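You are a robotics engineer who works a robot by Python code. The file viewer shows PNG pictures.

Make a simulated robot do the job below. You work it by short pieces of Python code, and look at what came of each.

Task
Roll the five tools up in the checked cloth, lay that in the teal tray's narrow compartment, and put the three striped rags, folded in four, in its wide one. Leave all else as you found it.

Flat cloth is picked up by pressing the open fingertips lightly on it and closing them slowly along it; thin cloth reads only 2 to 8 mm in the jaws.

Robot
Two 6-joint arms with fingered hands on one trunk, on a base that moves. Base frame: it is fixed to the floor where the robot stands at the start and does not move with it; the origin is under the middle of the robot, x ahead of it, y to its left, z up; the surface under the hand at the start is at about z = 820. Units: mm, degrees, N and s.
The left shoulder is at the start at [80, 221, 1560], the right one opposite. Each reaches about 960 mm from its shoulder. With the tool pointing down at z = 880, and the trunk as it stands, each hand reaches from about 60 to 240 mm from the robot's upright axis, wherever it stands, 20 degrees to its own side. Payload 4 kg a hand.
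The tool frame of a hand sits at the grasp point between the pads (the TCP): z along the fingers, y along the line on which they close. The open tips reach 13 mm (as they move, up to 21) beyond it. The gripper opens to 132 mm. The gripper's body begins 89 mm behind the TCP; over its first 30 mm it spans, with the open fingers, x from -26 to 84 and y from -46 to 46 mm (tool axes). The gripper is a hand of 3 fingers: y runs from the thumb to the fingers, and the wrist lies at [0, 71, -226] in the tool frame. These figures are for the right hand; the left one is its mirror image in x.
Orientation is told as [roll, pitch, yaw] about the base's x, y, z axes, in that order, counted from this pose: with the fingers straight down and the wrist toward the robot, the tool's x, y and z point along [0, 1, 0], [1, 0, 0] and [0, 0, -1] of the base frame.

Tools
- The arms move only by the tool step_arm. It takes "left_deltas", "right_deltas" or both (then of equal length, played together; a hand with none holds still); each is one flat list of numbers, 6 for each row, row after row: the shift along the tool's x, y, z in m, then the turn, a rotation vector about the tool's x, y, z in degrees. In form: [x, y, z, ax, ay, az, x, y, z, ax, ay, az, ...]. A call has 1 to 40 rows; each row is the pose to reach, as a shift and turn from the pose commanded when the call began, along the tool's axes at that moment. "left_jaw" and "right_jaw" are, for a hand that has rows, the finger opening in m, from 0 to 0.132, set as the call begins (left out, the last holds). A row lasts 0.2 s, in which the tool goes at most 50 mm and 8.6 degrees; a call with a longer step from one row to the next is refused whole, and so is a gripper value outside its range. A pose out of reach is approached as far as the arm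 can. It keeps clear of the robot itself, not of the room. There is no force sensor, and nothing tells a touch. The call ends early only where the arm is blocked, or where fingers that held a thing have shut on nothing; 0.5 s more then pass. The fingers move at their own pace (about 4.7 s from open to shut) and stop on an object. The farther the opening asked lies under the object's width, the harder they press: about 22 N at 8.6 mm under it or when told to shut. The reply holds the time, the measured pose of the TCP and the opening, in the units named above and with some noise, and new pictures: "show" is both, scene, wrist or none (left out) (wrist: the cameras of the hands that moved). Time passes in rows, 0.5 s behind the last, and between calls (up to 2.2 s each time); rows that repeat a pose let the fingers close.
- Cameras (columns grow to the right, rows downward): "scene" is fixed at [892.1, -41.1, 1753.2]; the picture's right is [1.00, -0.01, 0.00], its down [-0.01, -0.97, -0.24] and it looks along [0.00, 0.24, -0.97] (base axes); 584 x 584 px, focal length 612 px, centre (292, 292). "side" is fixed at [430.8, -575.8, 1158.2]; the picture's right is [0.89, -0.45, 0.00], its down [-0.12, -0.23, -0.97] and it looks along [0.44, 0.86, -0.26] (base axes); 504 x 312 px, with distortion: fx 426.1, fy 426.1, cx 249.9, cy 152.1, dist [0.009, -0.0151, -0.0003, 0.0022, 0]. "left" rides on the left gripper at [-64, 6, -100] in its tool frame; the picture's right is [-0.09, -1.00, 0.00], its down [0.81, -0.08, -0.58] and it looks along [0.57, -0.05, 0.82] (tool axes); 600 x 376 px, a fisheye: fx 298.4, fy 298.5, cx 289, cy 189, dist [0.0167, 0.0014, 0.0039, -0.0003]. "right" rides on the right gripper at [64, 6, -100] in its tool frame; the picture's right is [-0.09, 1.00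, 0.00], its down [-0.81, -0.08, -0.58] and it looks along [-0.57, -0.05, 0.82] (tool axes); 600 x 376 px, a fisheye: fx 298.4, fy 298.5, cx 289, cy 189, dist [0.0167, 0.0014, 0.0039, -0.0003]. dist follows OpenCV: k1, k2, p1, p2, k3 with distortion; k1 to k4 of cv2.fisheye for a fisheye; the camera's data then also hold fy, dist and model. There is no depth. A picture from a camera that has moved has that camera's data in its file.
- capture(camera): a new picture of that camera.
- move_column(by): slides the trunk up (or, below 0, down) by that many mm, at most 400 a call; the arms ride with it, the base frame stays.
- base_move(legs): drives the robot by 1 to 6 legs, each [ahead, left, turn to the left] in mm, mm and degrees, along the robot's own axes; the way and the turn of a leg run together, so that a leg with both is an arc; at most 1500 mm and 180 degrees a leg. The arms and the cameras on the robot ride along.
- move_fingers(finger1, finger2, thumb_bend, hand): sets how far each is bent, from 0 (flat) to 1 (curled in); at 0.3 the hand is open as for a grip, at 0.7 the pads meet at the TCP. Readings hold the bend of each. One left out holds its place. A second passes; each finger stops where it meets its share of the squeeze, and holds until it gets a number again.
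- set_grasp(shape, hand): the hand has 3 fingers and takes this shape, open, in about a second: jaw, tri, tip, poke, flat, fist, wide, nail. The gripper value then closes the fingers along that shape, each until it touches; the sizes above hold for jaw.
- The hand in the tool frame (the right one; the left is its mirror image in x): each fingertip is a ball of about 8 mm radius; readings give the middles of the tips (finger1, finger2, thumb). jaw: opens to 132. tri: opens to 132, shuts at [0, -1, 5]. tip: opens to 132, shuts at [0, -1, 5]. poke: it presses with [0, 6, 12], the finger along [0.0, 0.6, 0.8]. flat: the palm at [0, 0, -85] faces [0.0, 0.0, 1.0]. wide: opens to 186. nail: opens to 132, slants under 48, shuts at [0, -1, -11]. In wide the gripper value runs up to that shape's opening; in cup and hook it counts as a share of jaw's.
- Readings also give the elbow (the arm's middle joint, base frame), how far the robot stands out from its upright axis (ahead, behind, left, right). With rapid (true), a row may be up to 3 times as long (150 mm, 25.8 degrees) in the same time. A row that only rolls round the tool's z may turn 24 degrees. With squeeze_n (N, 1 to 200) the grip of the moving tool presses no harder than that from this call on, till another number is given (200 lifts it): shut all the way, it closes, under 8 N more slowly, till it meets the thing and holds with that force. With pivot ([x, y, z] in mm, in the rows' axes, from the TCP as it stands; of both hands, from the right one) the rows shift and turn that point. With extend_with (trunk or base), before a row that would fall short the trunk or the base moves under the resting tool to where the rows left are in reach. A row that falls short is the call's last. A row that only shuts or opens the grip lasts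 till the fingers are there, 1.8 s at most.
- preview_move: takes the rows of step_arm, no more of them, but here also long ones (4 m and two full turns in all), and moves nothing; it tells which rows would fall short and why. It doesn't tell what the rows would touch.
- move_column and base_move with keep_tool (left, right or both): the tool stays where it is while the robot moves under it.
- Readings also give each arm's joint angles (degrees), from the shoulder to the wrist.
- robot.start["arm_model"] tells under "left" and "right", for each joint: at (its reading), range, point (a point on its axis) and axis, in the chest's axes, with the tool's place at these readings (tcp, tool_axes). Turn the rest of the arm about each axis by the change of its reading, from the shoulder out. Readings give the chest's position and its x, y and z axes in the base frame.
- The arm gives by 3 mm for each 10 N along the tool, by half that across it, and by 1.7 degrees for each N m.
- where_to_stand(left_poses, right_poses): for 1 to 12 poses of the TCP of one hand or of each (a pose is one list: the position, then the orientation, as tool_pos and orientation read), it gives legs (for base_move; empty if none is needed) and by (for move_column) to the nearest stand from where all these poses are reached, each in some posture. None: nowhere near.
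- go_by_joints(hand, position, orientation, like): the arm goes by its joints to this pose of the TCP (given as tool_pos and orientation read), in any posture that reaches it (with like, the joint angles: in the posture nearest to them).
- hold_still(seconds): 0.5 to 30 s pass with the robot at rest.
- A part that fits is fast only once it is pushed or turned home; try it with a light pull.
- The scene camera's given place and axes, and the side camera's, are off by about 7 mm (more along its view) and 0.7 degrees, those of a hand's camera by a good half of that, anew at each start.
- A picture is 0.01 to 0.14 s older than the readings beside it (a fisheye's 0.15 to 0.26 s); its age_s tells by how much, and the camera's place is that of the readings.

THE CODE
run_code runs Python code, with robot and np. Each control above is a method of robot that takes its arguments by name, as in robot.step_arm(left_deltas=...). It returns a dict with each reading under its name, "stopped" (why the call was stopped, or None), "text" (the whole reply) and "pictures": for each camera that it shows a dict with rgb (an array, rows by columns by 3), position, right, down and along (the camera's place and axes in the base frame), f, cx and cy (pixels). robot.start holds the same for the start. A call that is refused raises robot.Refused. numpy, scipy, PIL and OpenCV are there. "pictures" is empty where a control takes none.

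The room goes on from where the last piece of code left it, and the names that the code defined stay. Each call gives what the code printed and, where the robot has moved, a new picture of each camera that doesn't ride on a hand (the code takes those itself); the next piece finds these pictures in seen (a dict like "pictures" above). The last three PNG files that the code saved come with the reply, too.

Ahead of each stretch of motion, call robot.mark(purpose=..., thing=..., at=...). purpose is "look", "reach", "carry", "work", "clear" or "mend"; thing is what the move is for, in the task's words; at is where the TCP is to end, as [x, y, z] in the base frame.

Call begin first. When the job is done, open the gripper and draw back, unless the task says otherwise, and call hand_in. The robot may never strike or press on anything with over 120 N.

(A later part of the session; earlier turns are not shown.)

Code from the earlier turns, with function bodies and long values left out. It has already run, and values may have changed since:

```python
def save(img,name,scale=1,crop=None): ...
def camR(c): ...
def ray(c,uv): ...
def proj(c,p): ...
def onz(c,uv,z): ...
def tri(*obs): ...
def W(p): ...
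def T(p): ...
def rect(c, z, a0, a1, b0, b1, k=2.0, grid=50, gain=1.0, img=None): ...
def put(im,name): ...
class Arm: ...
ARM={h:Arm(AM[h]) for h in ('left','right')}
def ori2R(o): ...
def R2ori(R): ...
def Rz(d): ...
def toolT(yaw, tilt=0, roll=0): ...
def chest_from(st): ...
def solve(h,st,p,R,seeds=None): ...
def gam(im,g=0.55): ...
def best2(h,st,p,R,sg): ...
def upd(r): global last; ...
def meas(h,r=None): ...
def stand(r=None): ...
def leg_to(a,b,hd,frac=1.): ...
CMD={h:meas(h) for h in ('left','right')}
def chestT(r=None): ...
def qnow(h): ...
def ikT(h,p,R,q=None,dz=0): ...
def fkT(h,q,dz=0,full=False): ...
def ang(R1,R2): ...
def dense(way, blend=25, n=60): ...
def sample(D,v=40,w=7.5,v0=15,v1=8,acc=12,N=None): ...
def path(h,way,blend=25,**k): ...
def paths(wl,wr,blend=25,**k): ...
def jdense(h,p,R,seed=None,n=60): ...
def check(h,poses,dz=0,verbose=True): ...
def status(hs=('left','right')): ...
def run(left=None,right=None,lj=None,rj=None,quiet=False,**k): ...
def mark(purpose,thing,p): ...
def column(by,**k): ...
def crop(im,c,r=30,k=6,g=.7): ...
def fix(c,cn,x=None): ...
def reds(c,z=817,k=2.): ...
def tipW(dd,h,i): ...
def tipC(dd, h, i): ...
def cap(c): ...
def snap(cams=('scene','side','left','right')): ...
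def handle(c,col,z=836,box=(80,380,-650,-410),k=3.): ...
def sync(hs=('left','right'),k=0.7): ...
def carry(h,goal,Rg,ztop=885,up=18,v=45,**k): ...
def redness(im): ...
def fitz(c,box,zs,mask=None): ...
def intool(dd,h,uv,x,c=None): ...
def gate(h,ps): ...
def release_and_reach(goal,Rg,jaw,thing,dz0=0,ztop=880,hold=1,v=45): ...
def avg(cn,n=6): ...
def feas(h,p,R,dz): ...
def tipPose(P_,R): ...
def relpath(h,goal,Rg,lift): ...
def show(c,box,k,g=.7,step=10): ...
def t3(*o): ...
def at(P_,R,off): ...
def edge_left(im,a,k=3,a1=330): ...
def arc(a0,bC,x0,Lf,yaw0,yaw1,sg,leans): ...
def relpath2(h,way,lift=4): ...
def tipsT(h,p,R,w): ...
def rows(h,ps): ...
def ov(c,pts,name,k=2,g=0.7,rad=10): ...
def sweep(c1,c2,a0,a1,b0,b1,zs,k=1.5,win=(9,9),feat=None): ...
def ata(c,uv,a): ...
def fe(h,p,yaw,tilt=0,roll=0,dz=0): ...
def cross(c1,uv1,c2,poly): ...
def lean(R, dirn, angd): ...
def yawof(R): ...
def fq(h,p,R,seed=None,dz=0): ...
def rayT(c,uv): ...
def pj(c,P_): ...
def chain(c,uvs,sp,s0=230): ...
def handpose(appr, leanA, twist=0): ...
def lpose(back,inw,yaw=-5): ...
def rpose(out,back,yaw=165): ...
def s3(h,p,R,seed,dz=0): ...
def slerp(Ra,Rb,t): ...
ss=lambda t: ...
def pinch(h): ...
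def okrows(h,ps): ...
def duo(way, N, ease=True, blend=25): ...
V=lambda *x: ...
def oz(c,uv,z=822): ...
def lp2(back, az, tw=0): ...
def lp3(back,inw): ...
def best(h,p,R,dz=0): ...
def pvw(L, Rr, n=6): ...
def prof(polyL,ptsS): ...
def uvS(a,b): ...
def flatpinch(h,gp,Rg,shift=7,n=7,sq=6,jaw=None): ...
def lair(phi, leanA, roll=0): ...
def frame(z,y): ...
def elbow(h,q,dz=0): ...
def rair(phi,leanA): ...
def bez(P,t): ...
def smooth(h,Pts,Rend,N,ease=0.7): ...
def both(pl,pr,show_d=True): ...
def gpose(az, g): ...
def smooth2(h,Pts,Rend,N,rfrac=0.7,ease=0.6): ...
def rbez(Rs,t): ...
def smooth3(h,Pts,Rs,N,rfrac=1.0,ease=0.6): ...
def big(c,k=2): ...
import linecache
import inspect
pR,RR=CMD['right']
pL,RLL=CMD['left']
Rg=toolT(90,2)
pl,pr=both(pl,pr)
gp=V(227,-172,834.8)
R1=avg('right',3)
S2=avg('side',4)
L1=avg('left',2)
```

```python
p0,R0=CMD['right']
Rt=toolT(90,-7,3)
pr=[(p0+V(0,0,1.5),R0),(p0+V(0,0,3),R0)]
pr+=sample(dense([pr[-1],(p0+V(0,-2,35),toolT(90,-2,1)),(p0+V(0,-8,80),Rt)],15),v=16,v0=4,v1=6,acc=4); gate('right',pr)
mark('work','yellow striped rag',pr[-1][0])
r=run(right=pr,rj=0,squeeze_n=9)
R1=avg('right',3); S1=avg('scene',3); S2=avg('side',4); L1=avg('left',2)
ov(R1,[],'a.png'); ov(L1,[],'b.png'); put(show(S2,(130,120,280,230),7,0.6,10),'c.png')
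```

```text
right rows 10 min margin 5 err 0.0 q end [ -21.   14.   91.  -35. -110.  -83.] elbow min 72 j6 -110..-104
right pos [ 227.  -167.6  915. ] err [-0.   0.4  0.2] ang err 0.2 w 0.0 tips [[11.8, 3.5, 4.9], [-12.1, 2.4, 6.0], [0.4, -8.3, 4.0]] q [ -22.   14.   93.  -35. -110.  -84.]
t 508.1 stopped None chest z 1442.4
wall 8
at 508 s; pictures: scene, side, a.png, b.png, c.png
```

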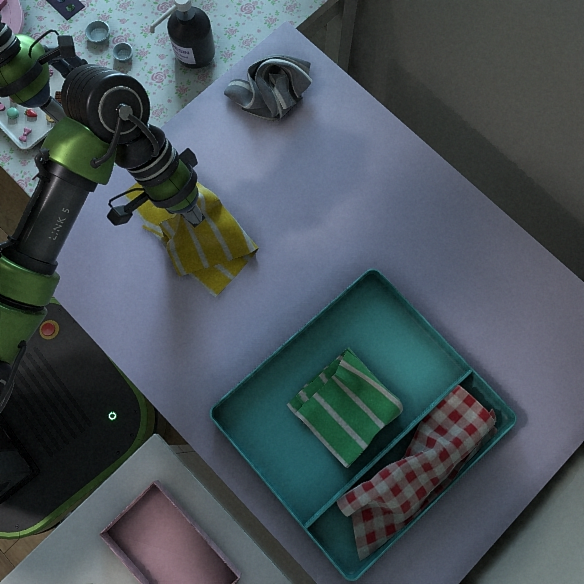

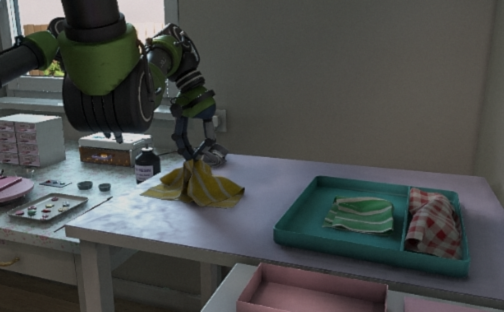

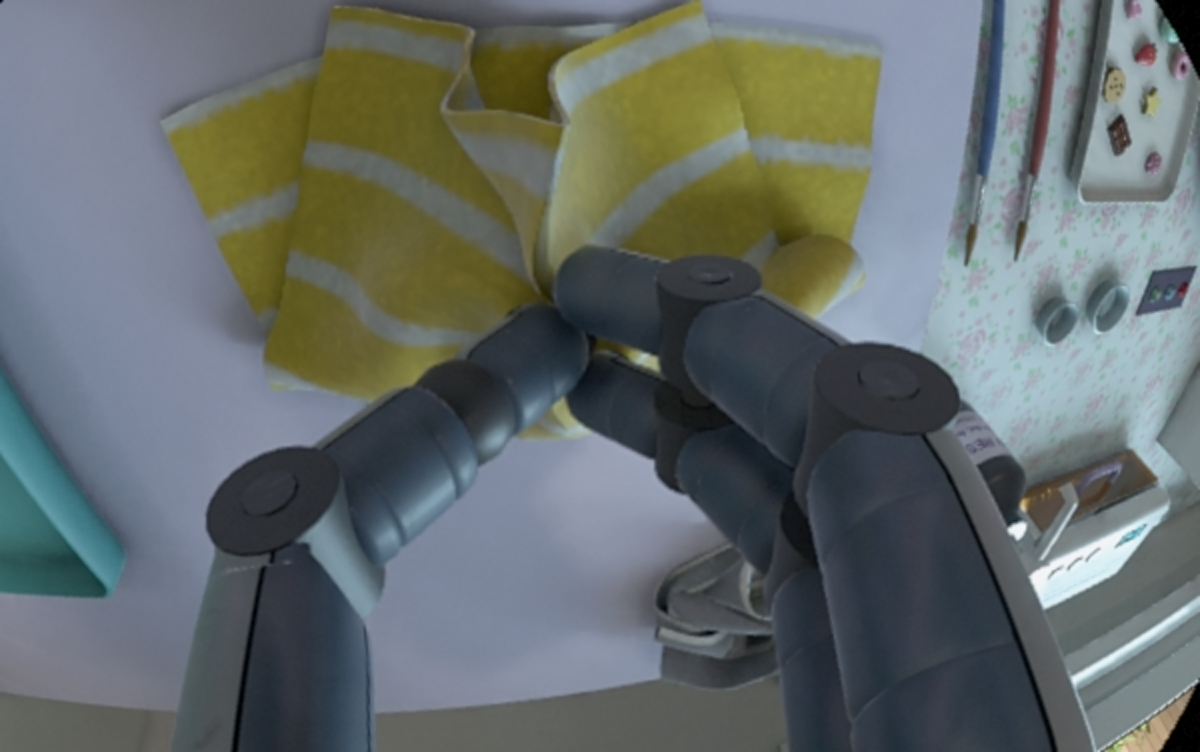

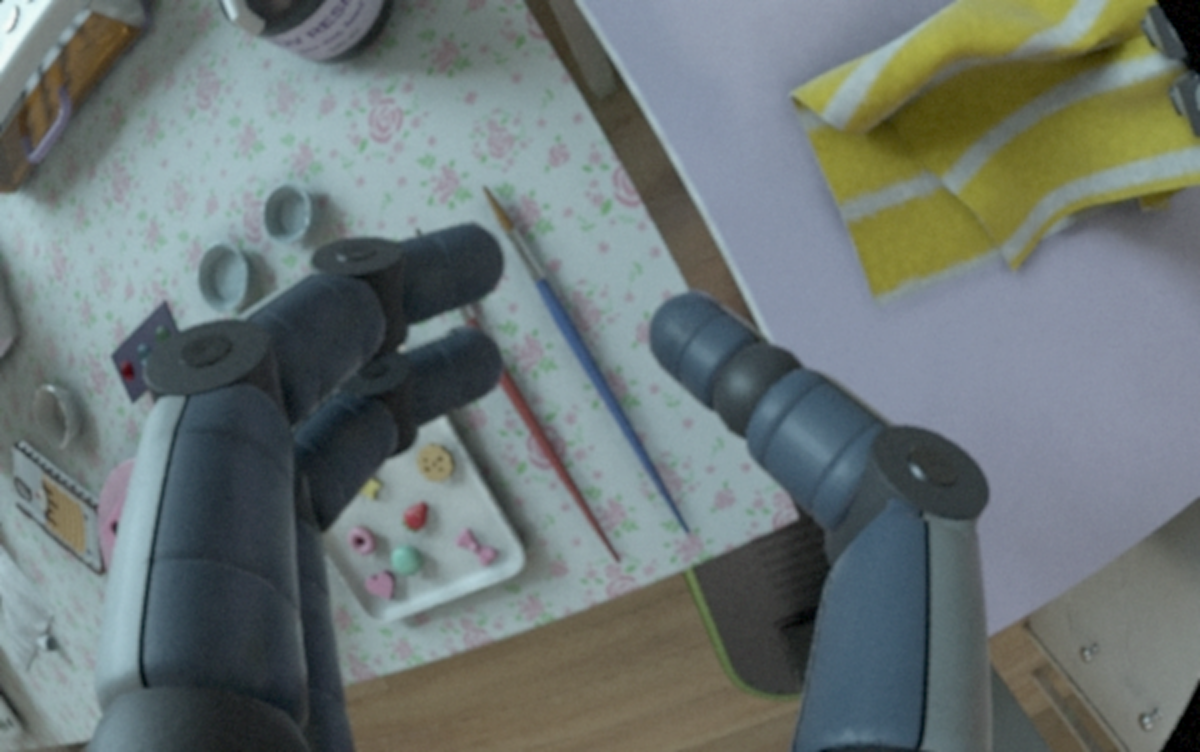

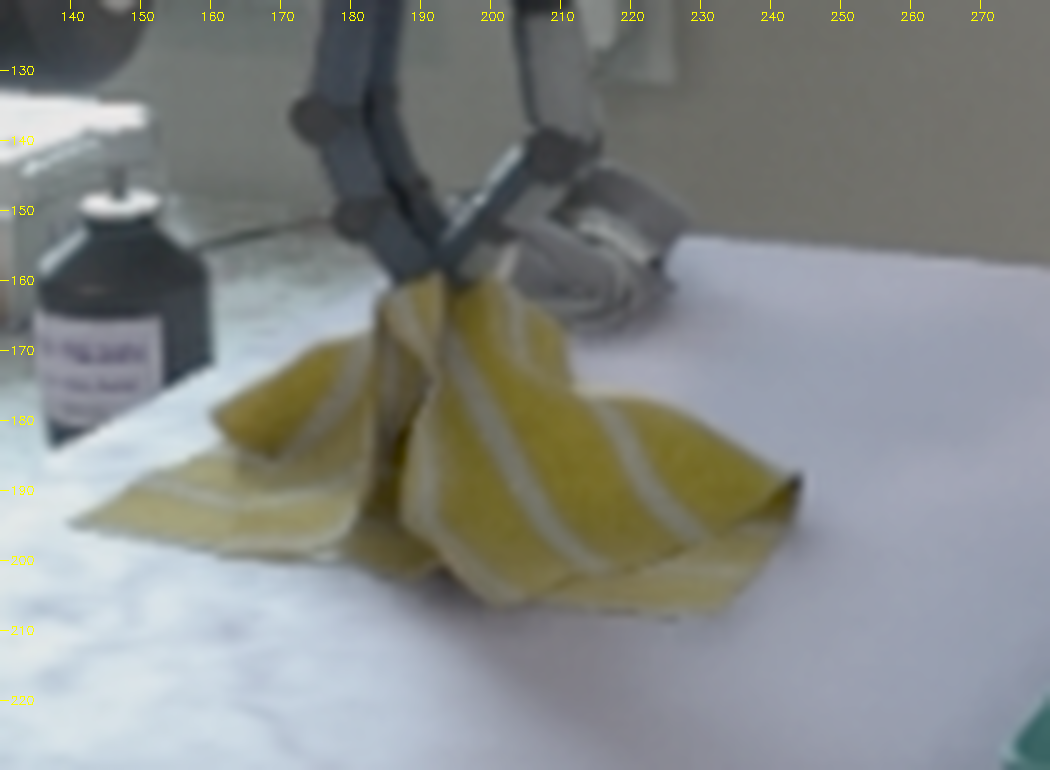

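```python
S2=avg('side',8); S1=avg('scene',6); R1=avg('right',4); L1=avg('left',4)
print('upper L corner',t3((R1,(350,1)),(L1,(508,134)),(S2,(179,200))))
print('upper R corner',t3((R1,(166,3)),(S2,(203,206))))
print('lower L',oz(R1,(440,21),821.5),oz(L1,(440,150),821.5))
print('lower R',oz(R1,(81,61),821.5),oz(S1,(216,296),821.5))
print('fold L',t3((L1,(397,47)),(S2,(160,179))),'fold R',t3((R1,(133,192)),(S2,(244,189))))
put(rect(S1,824,140,340,-330,-20,3.6,20,1.2),'a.png')
put(rect(L1,822,130,330,-220,-20,5,20,1.2),'b.png')
put(rect(R1,822,140,340,-330,-20,3.6,20,1.2),'c.png')
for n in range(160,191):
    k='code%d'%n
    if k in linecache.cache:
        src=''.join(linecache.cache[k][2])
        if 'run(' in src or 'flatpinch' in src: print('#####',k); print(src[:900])
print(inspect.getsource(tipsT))
```

```text
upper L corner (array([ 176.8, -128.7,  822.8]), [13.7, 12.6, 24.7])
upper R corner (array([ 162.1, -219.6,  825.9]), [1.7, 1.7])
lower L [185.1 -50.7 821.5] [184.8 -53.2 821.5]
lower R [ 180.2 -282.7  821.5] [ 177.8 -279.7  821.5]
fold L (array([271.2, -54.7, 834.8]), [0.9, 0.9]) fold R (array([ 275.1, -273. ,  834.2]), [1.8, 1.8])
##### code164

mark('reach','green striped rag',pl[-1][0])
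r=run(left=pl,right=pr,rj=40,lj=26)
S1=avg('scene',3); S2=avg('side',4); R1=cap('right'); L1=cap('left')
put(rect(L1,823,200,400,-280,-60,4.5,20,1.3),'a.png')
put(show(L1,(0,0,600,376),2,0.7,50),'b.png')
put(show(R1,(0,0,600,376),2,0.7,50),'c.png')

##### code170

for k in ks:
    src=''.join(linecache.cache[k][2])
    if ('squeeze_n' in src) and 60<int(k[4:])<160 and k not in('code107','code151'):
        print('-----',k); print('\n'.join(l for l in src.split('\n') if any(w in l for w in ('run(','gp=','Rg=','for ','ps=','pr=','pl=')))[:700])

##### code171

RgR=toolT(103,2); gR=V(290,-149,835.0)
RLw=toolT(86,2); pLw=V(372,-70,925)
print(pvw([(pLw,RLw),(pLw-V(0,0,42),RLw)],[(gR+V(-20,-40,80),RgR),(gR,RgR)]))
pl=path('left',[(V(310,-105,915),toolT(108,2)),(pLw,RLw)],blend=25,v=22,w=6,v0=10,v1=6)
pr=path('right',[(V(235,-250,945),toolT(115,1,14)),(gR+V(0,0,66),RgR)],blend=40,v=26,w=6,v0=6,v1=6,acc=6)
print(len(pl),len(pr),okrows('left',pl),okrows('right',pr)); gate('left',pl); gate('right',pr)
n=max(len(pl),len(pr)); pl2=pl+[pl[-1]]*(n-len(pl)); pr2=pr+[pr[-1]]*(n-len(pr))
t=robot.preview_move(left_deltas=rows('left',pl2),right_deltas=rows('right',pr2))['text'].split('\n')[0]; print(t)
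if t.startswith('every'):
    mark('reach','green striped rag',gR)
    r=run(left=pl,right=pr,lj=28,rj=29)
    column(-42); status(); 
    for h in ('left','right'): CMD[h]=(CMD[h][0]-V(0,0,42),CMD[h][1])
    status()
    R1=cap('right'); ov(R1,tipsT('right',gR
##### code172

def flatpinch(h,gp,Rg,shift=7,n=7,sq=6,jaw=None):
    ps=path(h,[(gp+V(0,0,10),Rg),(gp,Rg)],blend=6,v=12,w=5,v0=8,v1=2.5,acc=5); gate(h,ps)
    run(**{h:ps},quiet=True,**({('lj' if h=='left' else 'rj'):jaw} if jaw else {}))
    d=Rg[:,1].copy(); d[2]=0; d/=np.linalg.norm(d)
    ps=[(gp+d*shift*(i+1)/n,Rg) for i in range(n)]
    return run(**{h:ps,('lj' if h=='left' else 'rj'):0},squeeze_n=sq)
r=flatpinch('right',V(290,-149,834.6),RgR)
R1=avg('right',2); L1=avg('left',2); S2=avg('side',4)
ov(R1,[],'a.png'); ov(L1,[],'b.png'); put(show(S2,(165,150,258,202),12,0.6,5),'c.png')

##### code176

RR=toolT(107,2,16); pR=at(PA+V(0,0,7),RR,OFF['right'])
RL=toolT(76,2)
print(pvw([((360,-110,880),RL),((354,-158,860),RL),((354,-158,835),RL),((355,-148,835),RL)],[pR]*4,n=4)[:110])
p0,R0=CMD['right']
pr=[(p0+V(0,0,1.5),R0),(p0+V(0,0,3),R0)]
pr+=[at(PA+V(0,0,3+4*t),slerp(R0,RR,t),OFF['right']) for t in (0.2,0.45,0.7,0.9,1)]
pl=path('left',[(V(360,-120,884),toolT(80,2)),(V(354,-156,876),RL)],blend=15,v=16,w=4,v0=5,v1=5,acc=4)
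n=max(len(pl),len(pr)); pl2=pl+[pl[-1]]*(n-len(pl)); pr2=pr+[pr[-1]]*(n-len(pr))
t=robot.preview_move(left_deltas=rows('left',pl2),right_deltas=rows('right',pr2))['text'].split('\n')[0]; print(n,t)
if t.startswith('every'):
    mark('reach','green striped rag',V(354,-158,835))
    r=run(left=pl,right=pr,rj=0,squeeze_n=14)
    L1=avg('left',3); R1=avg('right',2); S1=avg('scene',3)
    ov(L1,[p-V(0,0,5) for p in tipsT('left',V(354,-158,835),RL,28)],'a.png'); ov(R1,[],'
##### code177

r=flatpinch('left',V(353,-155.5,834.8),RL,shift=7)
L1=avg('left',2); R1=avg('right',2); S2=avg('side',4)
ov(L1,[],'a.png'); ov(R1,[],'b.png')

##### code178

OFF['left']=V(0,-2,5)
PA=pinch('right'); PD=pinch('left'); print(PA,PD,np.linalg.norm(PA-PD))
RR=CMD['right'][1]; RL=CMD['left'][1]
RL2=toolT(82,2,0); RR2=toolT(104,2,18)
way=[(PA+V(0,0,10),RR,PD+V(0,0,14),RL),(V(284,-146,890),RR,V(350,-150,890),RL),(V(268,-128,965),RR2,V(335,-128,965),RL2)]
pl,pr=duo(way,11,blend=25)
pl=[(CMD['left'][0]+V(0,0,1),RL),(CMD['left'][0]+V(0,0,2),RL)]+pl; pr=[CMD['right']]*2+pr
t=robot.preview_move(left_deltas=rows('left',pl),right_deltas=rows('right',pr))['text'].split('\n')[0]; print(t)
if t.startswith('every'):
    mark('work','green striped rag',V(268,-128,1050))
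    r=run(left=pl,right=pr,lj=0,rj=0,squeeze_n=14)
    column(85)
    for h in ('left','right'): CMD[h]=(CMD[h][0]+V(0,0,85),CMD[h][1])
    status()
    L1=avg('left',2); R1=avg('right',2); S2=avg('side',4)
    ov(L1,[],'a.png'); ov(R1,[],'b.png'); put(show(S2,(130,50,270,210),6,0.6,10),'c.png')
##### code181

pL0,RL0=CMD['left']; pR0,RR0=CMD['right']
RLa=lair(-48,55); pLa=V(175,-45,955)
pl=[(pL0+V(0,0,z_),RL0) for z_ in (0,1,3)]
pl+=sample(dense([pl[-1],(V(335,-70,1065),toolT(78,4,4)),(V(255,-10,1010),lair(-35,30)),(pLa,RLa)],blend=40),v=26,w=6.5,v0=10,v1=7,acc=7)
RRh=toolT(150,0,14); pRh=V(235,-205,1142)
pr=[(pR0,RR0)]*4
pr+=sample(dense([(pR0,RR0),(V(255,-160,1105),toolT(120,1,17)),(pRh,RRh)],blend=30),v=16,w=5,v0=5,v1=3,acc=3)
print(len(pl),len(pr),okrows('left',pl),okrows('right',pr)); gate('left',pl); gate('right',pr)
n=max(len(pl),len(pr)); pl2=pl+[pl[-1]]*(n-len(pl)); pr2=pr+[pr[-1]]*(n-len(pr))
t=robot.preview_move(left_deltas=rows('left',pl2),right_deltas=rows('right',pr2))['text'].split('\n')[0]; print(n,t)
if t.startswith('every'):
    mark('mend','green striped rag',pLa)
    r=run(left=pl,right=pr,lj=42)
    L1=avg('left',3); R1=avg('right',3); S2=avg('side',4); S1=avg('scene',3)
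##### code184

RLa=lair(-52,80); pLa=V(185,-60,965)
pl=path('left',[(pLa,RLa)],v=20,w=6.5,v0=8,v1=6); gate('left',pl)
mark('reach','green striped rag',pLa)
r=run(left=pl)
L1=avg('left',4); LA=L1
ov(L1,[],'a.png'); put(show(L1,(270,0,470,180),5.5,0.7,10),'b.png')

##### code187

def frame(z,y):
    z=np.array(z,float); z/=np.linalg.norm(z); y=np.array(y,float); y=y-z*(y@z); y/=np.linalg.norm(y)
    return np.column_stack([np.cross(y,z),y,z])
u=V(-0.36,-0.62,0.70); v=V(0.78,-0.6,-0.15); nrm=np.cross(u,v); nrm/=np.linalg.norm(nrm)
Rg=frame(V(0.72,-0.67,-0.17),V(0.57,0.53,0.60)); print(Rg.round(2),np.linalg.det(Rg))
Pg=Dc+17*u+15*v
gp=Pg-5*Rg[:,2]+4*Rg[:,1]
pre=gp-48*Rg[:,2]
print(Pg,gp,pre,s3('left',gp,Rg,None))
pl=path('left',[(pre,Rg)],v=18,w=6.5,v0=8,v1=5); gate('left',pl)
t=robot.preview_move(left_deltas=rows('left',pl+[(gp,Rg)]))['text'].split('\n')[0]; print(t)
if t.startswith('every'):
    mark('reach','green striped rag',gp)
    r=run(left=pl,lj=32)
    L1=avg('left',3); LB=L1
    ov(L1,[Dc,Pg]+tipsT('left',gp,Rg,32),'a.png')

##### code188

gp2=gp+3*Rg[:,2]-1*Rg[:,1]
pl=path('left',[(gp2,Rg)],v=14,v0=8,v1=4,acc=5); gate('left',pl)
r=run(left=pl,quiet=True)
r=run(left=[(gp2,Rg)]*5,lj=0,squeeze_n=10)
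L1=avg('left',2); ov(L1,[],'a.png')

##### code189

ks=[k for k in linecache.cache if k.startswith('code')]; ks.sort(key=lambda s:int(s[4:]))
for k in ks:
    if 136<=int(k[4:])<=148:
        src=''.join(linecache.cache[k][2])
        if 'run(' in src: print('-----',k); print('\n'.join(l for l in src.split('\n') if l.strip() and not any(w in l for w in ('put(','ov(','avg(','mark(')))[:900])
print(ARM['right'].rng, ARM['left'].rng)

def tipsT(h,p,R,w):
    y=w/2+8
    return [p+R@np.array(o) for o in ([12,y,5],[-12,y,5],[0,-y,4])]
at 508 s; pictures: a.png, b.png, c.png
```

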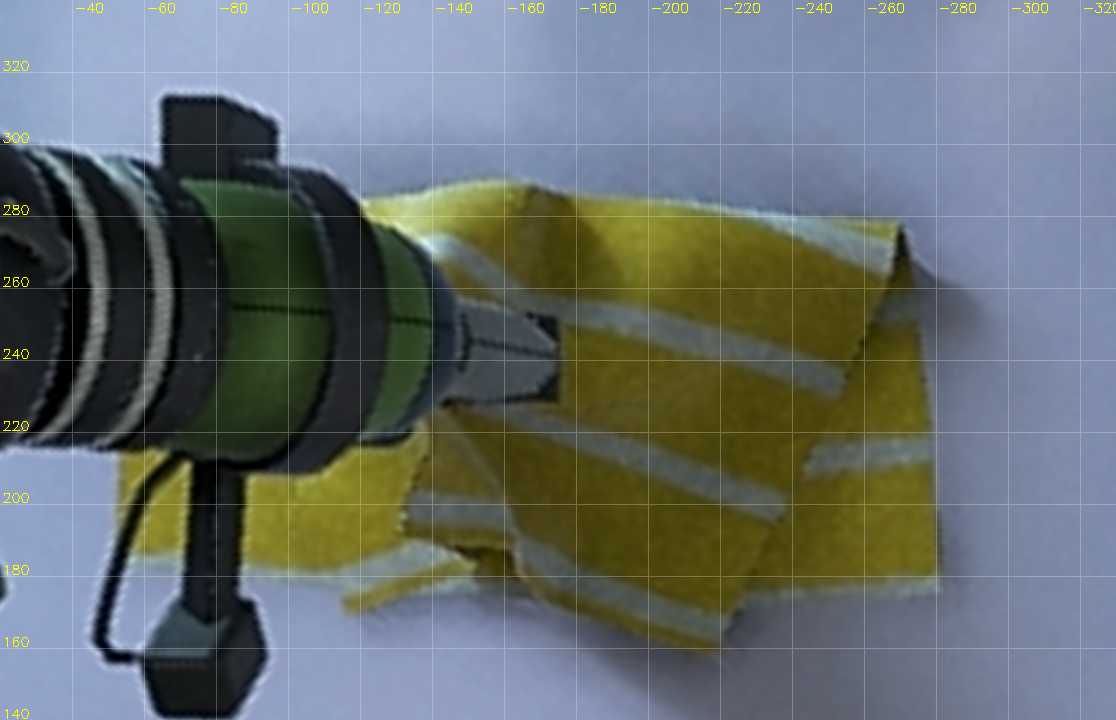

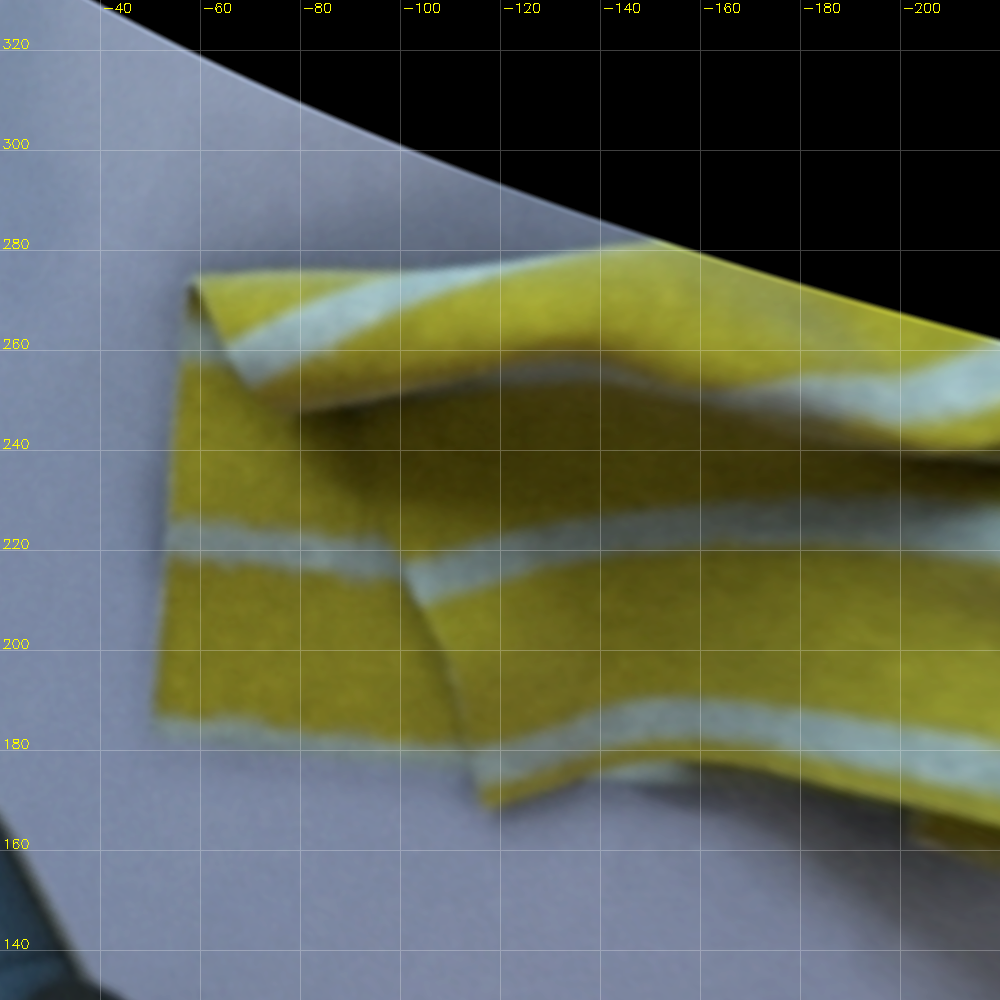

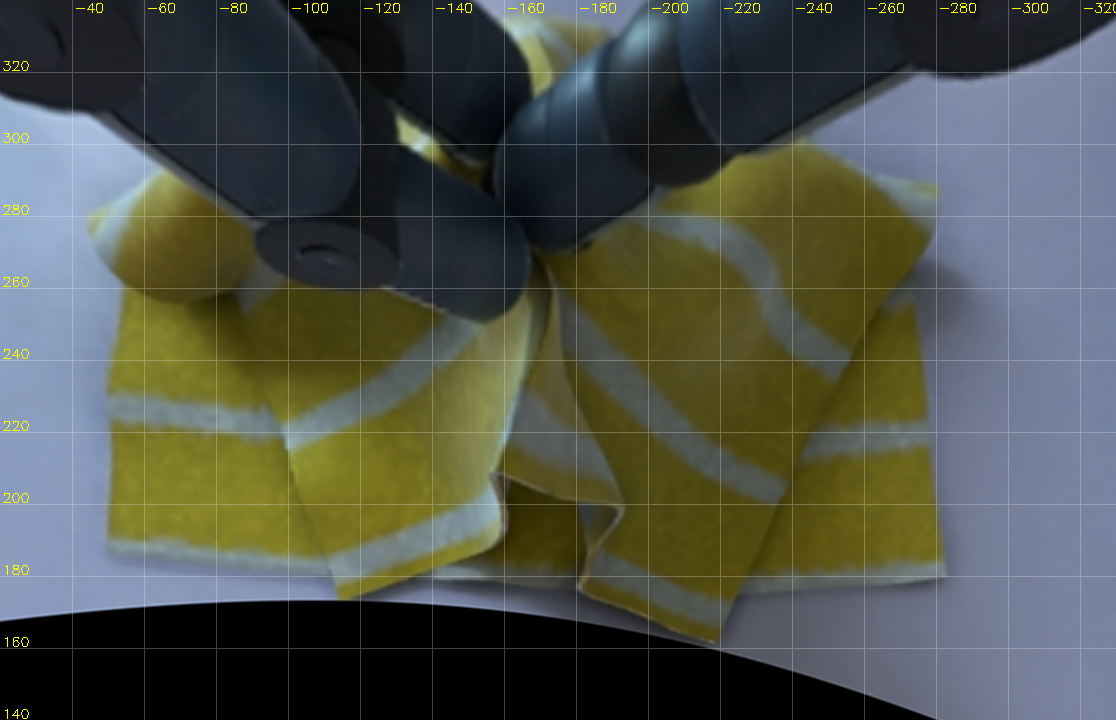

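```python
print(ARM['right'].rng, ARM['left'].rng)
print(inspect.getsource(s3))
for dz in (0,70,134,143):
    print('dz',dz)
    print(' L',[(y,s3('left',(203,-68,834),toolT(y,1),[-20,10,70,10,-90,40],dz)) for y in (-40,-20,0,15,30,45)])
    print(' L up',[(y,s3('left',(203,-68,865),toolT(y,-8),[-20,10,70,10,-90,40],dz)) for y in (-40,-20,0,15,30,45)])
    print(' R',[(y,s3('right',(198,-264,834),toolT(y,1),[0,10,70,0,-90,0],dz)) for y in (-40,-20,0,15,30)],[(y,s3('right',(198,-264,834),toolT(y,1),[0,10,70,0,-50,-160],dz)) for y in (150,165,180)])
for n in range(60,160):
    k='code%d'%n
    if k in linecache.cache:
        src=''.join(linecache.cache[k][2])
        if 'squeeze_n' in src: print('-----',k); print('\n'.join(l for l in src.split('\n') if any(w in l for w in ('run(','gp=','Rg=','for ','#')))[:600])
```

```text
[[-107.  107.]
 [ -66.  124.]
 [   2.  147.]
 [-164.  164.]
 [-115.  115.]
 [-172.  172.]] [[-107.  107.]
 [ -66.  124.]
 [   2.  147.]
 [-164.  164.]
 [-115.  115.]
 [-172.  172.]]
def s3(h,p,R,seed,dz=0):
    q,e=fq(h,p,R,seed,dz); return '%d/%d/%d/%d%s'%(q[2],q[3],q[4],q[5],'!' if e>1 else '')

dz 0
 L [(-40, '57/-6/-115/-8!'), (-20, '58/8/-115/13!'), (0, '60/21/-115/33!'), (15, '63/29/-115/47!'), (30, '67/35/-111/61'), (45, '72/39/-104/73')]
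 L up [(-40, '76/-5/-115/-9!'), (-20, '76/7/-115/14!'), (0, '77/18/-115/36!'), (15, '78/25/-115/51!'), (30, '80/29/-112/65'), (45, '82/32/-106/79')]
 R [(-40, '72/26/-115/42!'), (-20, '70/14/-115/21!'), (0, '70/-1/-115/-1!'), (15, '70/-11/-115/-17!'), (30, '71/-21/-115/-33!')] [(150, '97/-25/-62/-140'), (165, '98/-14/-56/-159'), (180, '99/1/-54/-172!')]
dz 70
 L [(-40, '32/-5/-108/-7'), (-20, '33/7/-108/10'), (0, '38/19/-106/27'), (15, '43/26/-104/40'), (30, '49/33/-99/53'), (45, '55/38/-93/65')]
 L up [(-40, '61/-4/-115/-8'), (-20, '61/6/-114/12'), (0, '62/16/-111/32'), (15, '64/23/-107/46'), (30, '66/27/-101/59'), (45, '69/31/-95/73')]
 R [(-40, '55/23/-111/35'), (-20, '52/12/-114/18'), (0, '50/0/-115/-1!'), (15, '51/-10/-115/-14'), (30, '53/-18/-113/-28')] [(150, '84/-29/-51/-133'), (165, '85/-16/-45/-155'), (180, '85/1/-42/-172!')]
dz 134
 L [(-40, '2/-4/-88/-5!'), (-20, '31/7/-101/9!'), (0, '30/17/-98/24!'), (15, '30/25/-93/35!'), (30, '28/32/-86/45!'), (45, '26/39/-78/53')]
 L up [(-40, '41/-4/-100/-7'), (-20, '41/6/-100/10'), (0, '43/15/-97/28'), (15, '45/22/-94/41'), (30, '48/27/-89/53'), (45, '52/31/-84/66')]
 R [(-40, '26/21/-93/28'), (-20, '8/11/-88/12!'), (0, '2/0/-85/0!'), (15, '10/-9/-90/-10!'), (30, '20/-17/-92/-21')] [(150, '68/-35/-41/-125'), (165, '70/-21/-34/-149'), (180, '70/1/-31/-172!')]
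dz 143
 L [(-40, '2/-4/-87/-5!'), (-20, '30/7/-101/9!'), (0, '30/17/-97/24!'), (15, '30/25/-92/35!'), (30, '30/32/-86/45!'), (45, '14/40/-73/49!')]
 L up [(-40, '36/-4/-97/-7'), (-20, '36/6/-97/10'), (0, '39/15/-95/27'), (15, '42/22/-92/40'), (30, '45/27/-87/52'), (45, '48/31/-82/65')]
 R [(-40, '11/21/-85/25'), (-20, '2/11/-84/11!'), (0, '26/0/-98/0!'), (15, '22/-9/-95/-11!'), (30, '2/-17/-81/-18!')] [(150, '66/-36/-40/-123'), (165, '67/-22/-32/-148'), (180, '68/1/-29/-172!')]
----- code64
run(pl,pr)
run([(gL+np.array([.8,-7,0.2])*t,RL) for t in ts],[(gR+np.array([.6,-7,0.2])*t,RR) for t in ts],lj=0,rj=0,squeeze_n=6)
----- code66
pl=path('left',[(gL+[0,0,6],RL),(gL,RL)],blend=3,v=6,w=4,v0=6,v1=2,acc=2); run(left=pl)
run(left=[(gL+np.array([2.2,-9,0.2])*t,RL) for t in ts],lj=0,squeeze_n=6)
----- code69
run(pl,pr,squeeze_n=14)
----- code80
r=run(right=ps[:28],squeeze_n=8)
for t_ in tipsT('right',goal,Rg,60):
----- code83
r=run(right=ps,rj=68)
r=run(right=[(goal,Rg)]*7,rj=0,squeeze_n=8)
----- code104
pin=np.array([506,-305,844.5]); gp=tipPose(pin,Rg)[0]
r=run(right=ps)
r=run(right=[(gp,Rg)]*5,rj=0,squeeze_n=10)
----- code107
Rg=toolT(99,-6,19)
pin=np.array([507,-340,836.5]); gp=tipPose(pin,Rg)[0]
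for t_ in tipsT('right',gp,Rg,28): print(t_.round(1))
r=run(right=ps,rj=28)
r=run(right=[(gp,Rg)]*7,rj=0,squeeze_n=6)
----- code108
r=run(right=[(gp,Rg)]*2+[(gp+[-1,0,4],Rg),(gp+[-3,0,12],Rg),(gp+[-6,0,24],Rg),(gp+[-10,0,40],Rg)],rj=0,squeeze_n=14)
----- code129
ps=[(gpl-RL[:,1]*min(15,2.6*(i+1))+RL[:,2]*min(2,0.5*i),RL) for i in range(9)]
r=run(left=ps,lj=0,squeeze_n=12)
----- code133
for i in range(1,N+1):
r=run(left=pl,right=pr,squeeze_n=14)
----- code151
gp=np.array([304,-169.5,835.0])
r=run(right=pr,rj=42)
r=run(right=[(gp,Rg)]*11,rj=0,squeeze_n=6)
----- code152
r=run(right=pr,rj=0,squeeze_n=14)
at 508 s; pictures: none, as the robot has not moved
```

```python
for dz in (78,86,94,102):
    print('dz',dz,[s3('left',(212,-68,z),toolT(y,2),[-20,10,70,10,-90,40],dz) for y,z in ((4,834),(4,855),(12,834))],[s3('right',(207,-264,z),toolT(y,2),[0,10,70,0,-90,0],dz) for y,z in ((-3,834),(-3,850),(-3,865),(-12,850))])
```

```text
dz 78 ['26/20/-101/28', '39/21/-108/30', '31/25/-100/34'] ['42/1/-112/2', '48/1/-115/2!', '53/1/-115/2!', '48/7/-115/10!']
dz 86 ['16/20/-95/26', '35/21/-105/29', '26/24/-97/33'] ['38/1/-110/2', '45/1/-114/2', '50/1/-115/2!', '45/7/-114/10']
dz 94 ['2/20/-86/22!', '30/20/-103/28', '12/24/-90/30'] ['34/1/-107/2', '42/1/-112/2', '47/1/-115/2!', '42/7/-112/10']
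dz 102 ['2/20/-87/23!', '24/20/-99/27', '2/24/-82/27!'] ['29/1/-104/2', '38/1/-110/2', '44/1/-114/2', '39/7/-110/9']
at 508 s; pictures: none, as the robot has not moved
```

```python
mark('mend','yellow striped rag',V(207,-263,835))
column(72,keep_tool='both'); sync(k=0.7); status()
p0,R0=CMD['right']
pr=path('right',[(V(255,-170,912),toolT(96,-5,3)),(V(284,-172,888),toolT(106,-3,4))],blend=20,v=16,w=4,v0=5,v1=5,acc=5); gate('right',pr)
r=run(right=pr)
R1=avg('right',2); S1=avg('scene',3); S2=avg('side',4); L1=avg('left',2)
ov(R1,[],'a.png'); put(rect(S1,824,140,340,-330,-20,3.6,20,1.2),'b.png'); put(show(S2,(130,120,280,230),7,0.6,10),'c.png')
```

```text
left pos [234.3  40.9 943.7] err [-0.3  0.1 -0.4] ang err 0.0 w 29.9 tips [[-12.0, 22.4, 5.2], [12.6, 22.2, 4.3], [0.3, -23.7, 3.6]] q [ -5.  -1. 101.  36. -94.  61.]
right pos [ 226.5 -167.7  914.7] err [-0.2  0.1 -0. ] ang err 0.0 w 0.0 tips [[11.8, 3.5, 4.9], [-12.1, 2.4, 6.0], [0.4, -8.3, 4.0]] q [ -22.   13.   82.  -33. -101.  -77.]
t 510.0 stopped None chest z 1513.4
right rows 7 min margin 15 err 0.0 q end [-21.  21.  66. -37. -84. -85.] elbow min 66 j6 -100..-84
right pos [ 284.1 -171.5  888.3] err [0.1 0.5 0.3] ang err 0.2 w 0.0 tips [[11.8, 3.5, 4.9], [-12.1, 2.4, 6.0], [0.4, -8.3, 4.0]] q [-21.  20.  67. -37. -85. -85.]
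t 511.9 stopped None chest z 1513.3
wall 6
at 512 s; pictures: scene, side, a.png, b.png, c.png
```

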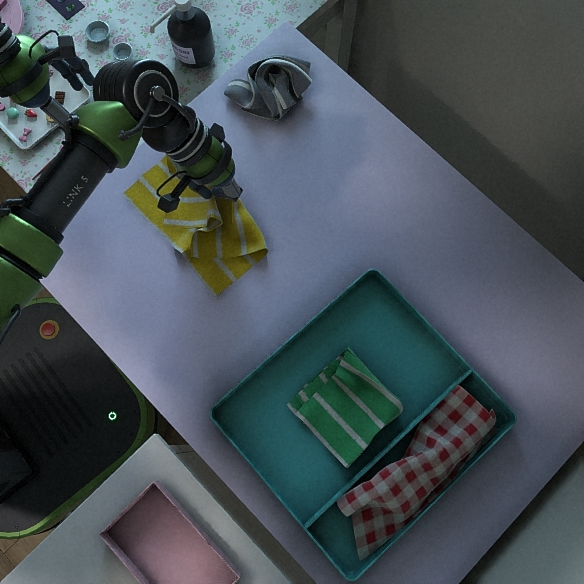

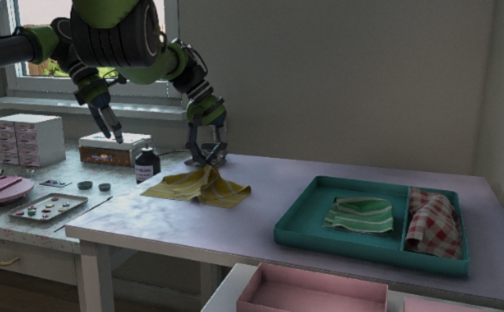

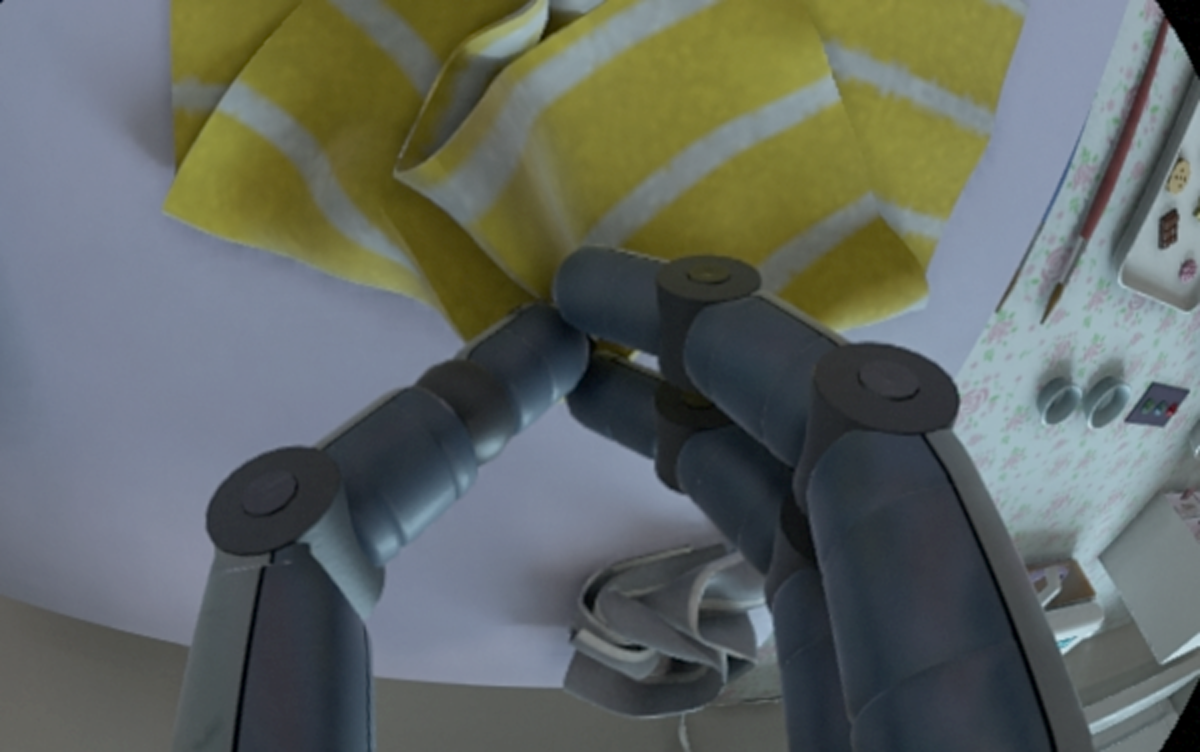

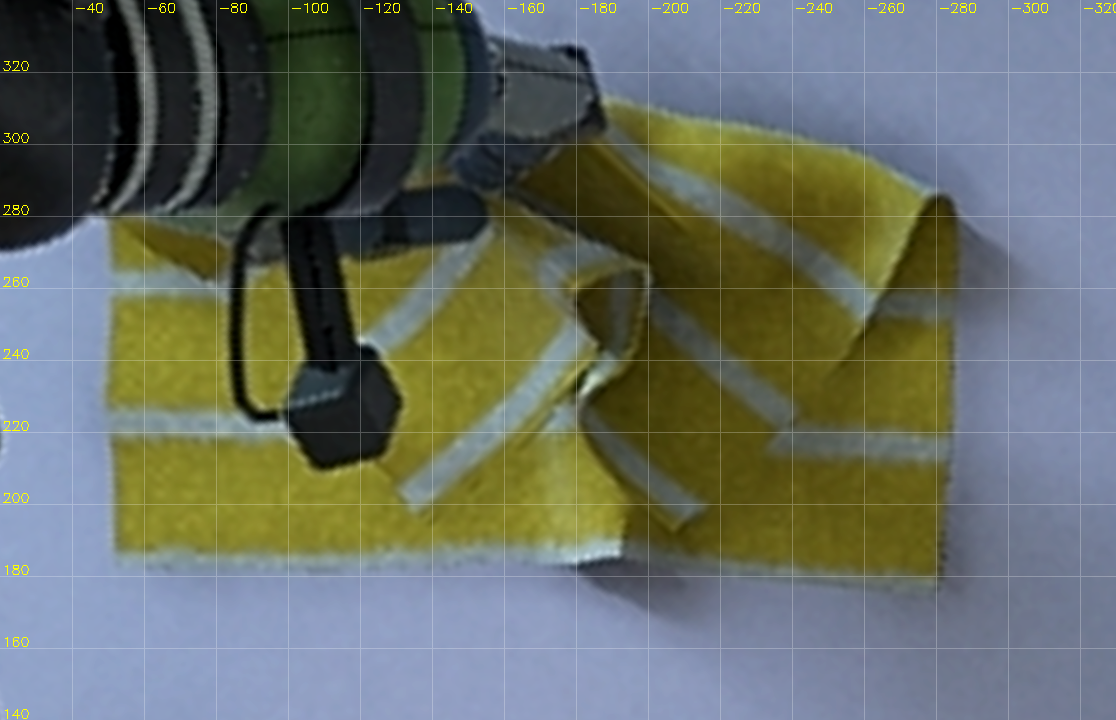

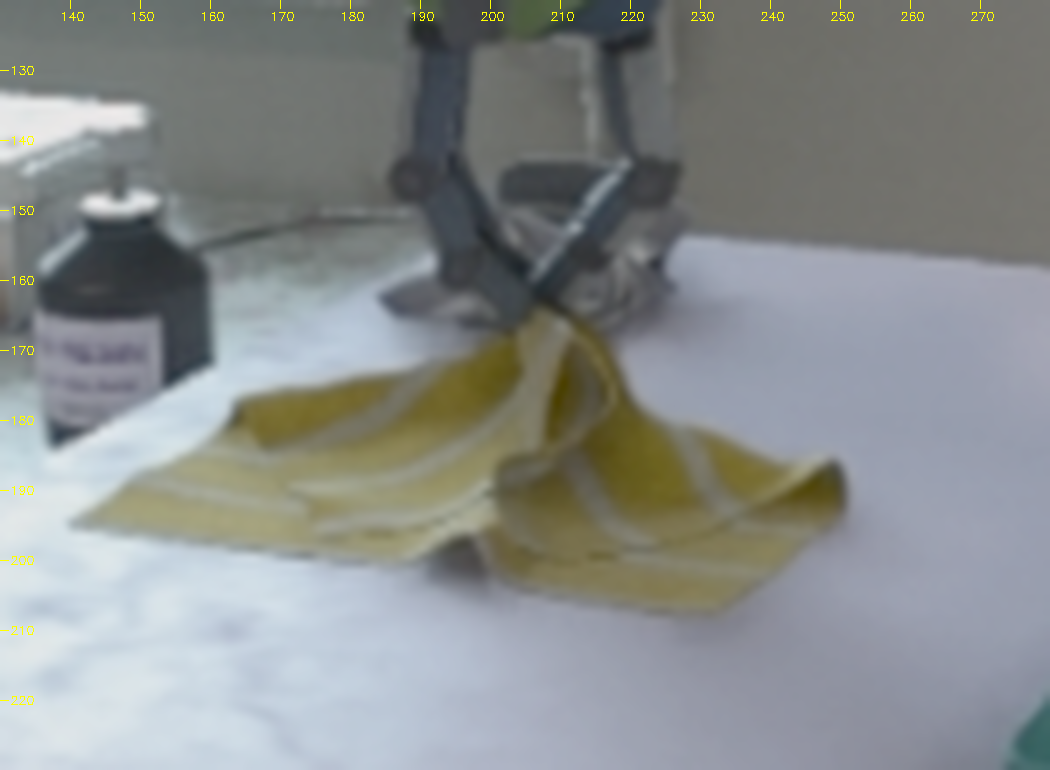

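```python
p0,R0=CMD['right']
RgL=toolT(5,2); gL=V(212,-68,834.6); RgR=toolT(170,2); gR=V(207.5,-263,834.6)
pr=[(p0+V(0.5*i,0,0.8*i),R0) for i in range(1,4)]
pr+=sample(dense([pr[-1],(V(282,-190,912),toolT(115,0,3)),(V(235,-255,900),toolT(152,1)),(gR+V(0,0,32),RgR)],25),v=20,w=7,v0=5,v1=6,acc=5)
pl=path('left',[(V(222,-20,925),lean(toolT(28),175,18)),(gL+V(0,0,32),toolT(5,-3))],blend=30,v=14,w=5,v0=4,v1=6,acc=3)
pl=[CMD['left']]*(len(pr)-len(pl))+pl if len(pl)<len(pr) else pl
pl,pr=both(pl,pr)
print(pvw([pl[-1],(gL,RgL)],[pr[-1],(gR,RgR)]))
r=run(left=pl,right=pr,lj=28,rj=28)
R1=avg('right',3); S1=avg('scene',3); S2=avg('side',4); L1=avg('left',3)
ov(L1,[p-V(0,0,7) for p in tipsT('left',gL,RgL,29)],'a.png'); ov(R1,[p-V(0,0,7) for p in tipsT('right',gR,RgR,29)],'b.png'); put(show(S2,(130,120,280,230),7,0.6,10),'c.png')
```

```text
16 (np.float64(13.8), np.float64(5.0)) (np.float64(14.2), np.float64(6.5))
left rows 16 min margin 3 err 0.0 q end [ -23.   26.   54.   20. -111.   35.] elbow min 54 j6 -112..-94
right rows 16 min margin 8 err 0.0 q end [  -6.   -2.   90.  -10.  -47. -164.] elbow min 66 j6 -84..-47
[224, 224, 221, 218, 215, 212, 211, 210, 210, 210, 211, 209, 205, 201, 197, 195]
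every row is in reach
every row is in reach
left pos [212.5 -68.8 867.5] err [ 0.5 -0.8  0.9] ang err 0.3 w 29.9 tips [[-12.0, 22.4, 5.2], [12.6, 22.2, 4.3], [0.3, -23.7, 3.6]] q [ -23.   25.   57.   20. -112.   35.]
right pos [ 207.7 -263.6  866.5] err [ 0.2 -0.6 -0.1] ang err 0.1 w 29.0 tips [[11.9, 22.6, 5.4], [-12.5, 21.6, 5.5], [-0.3, -22.9, 3.8]] q [  -6.   -3.   91.  -10.  -48. -164.]
t 516.2 stopped None chest z 1513.3
wall 6
at 516 s; pictures: scene, side, a.png, b.png, c.png
```

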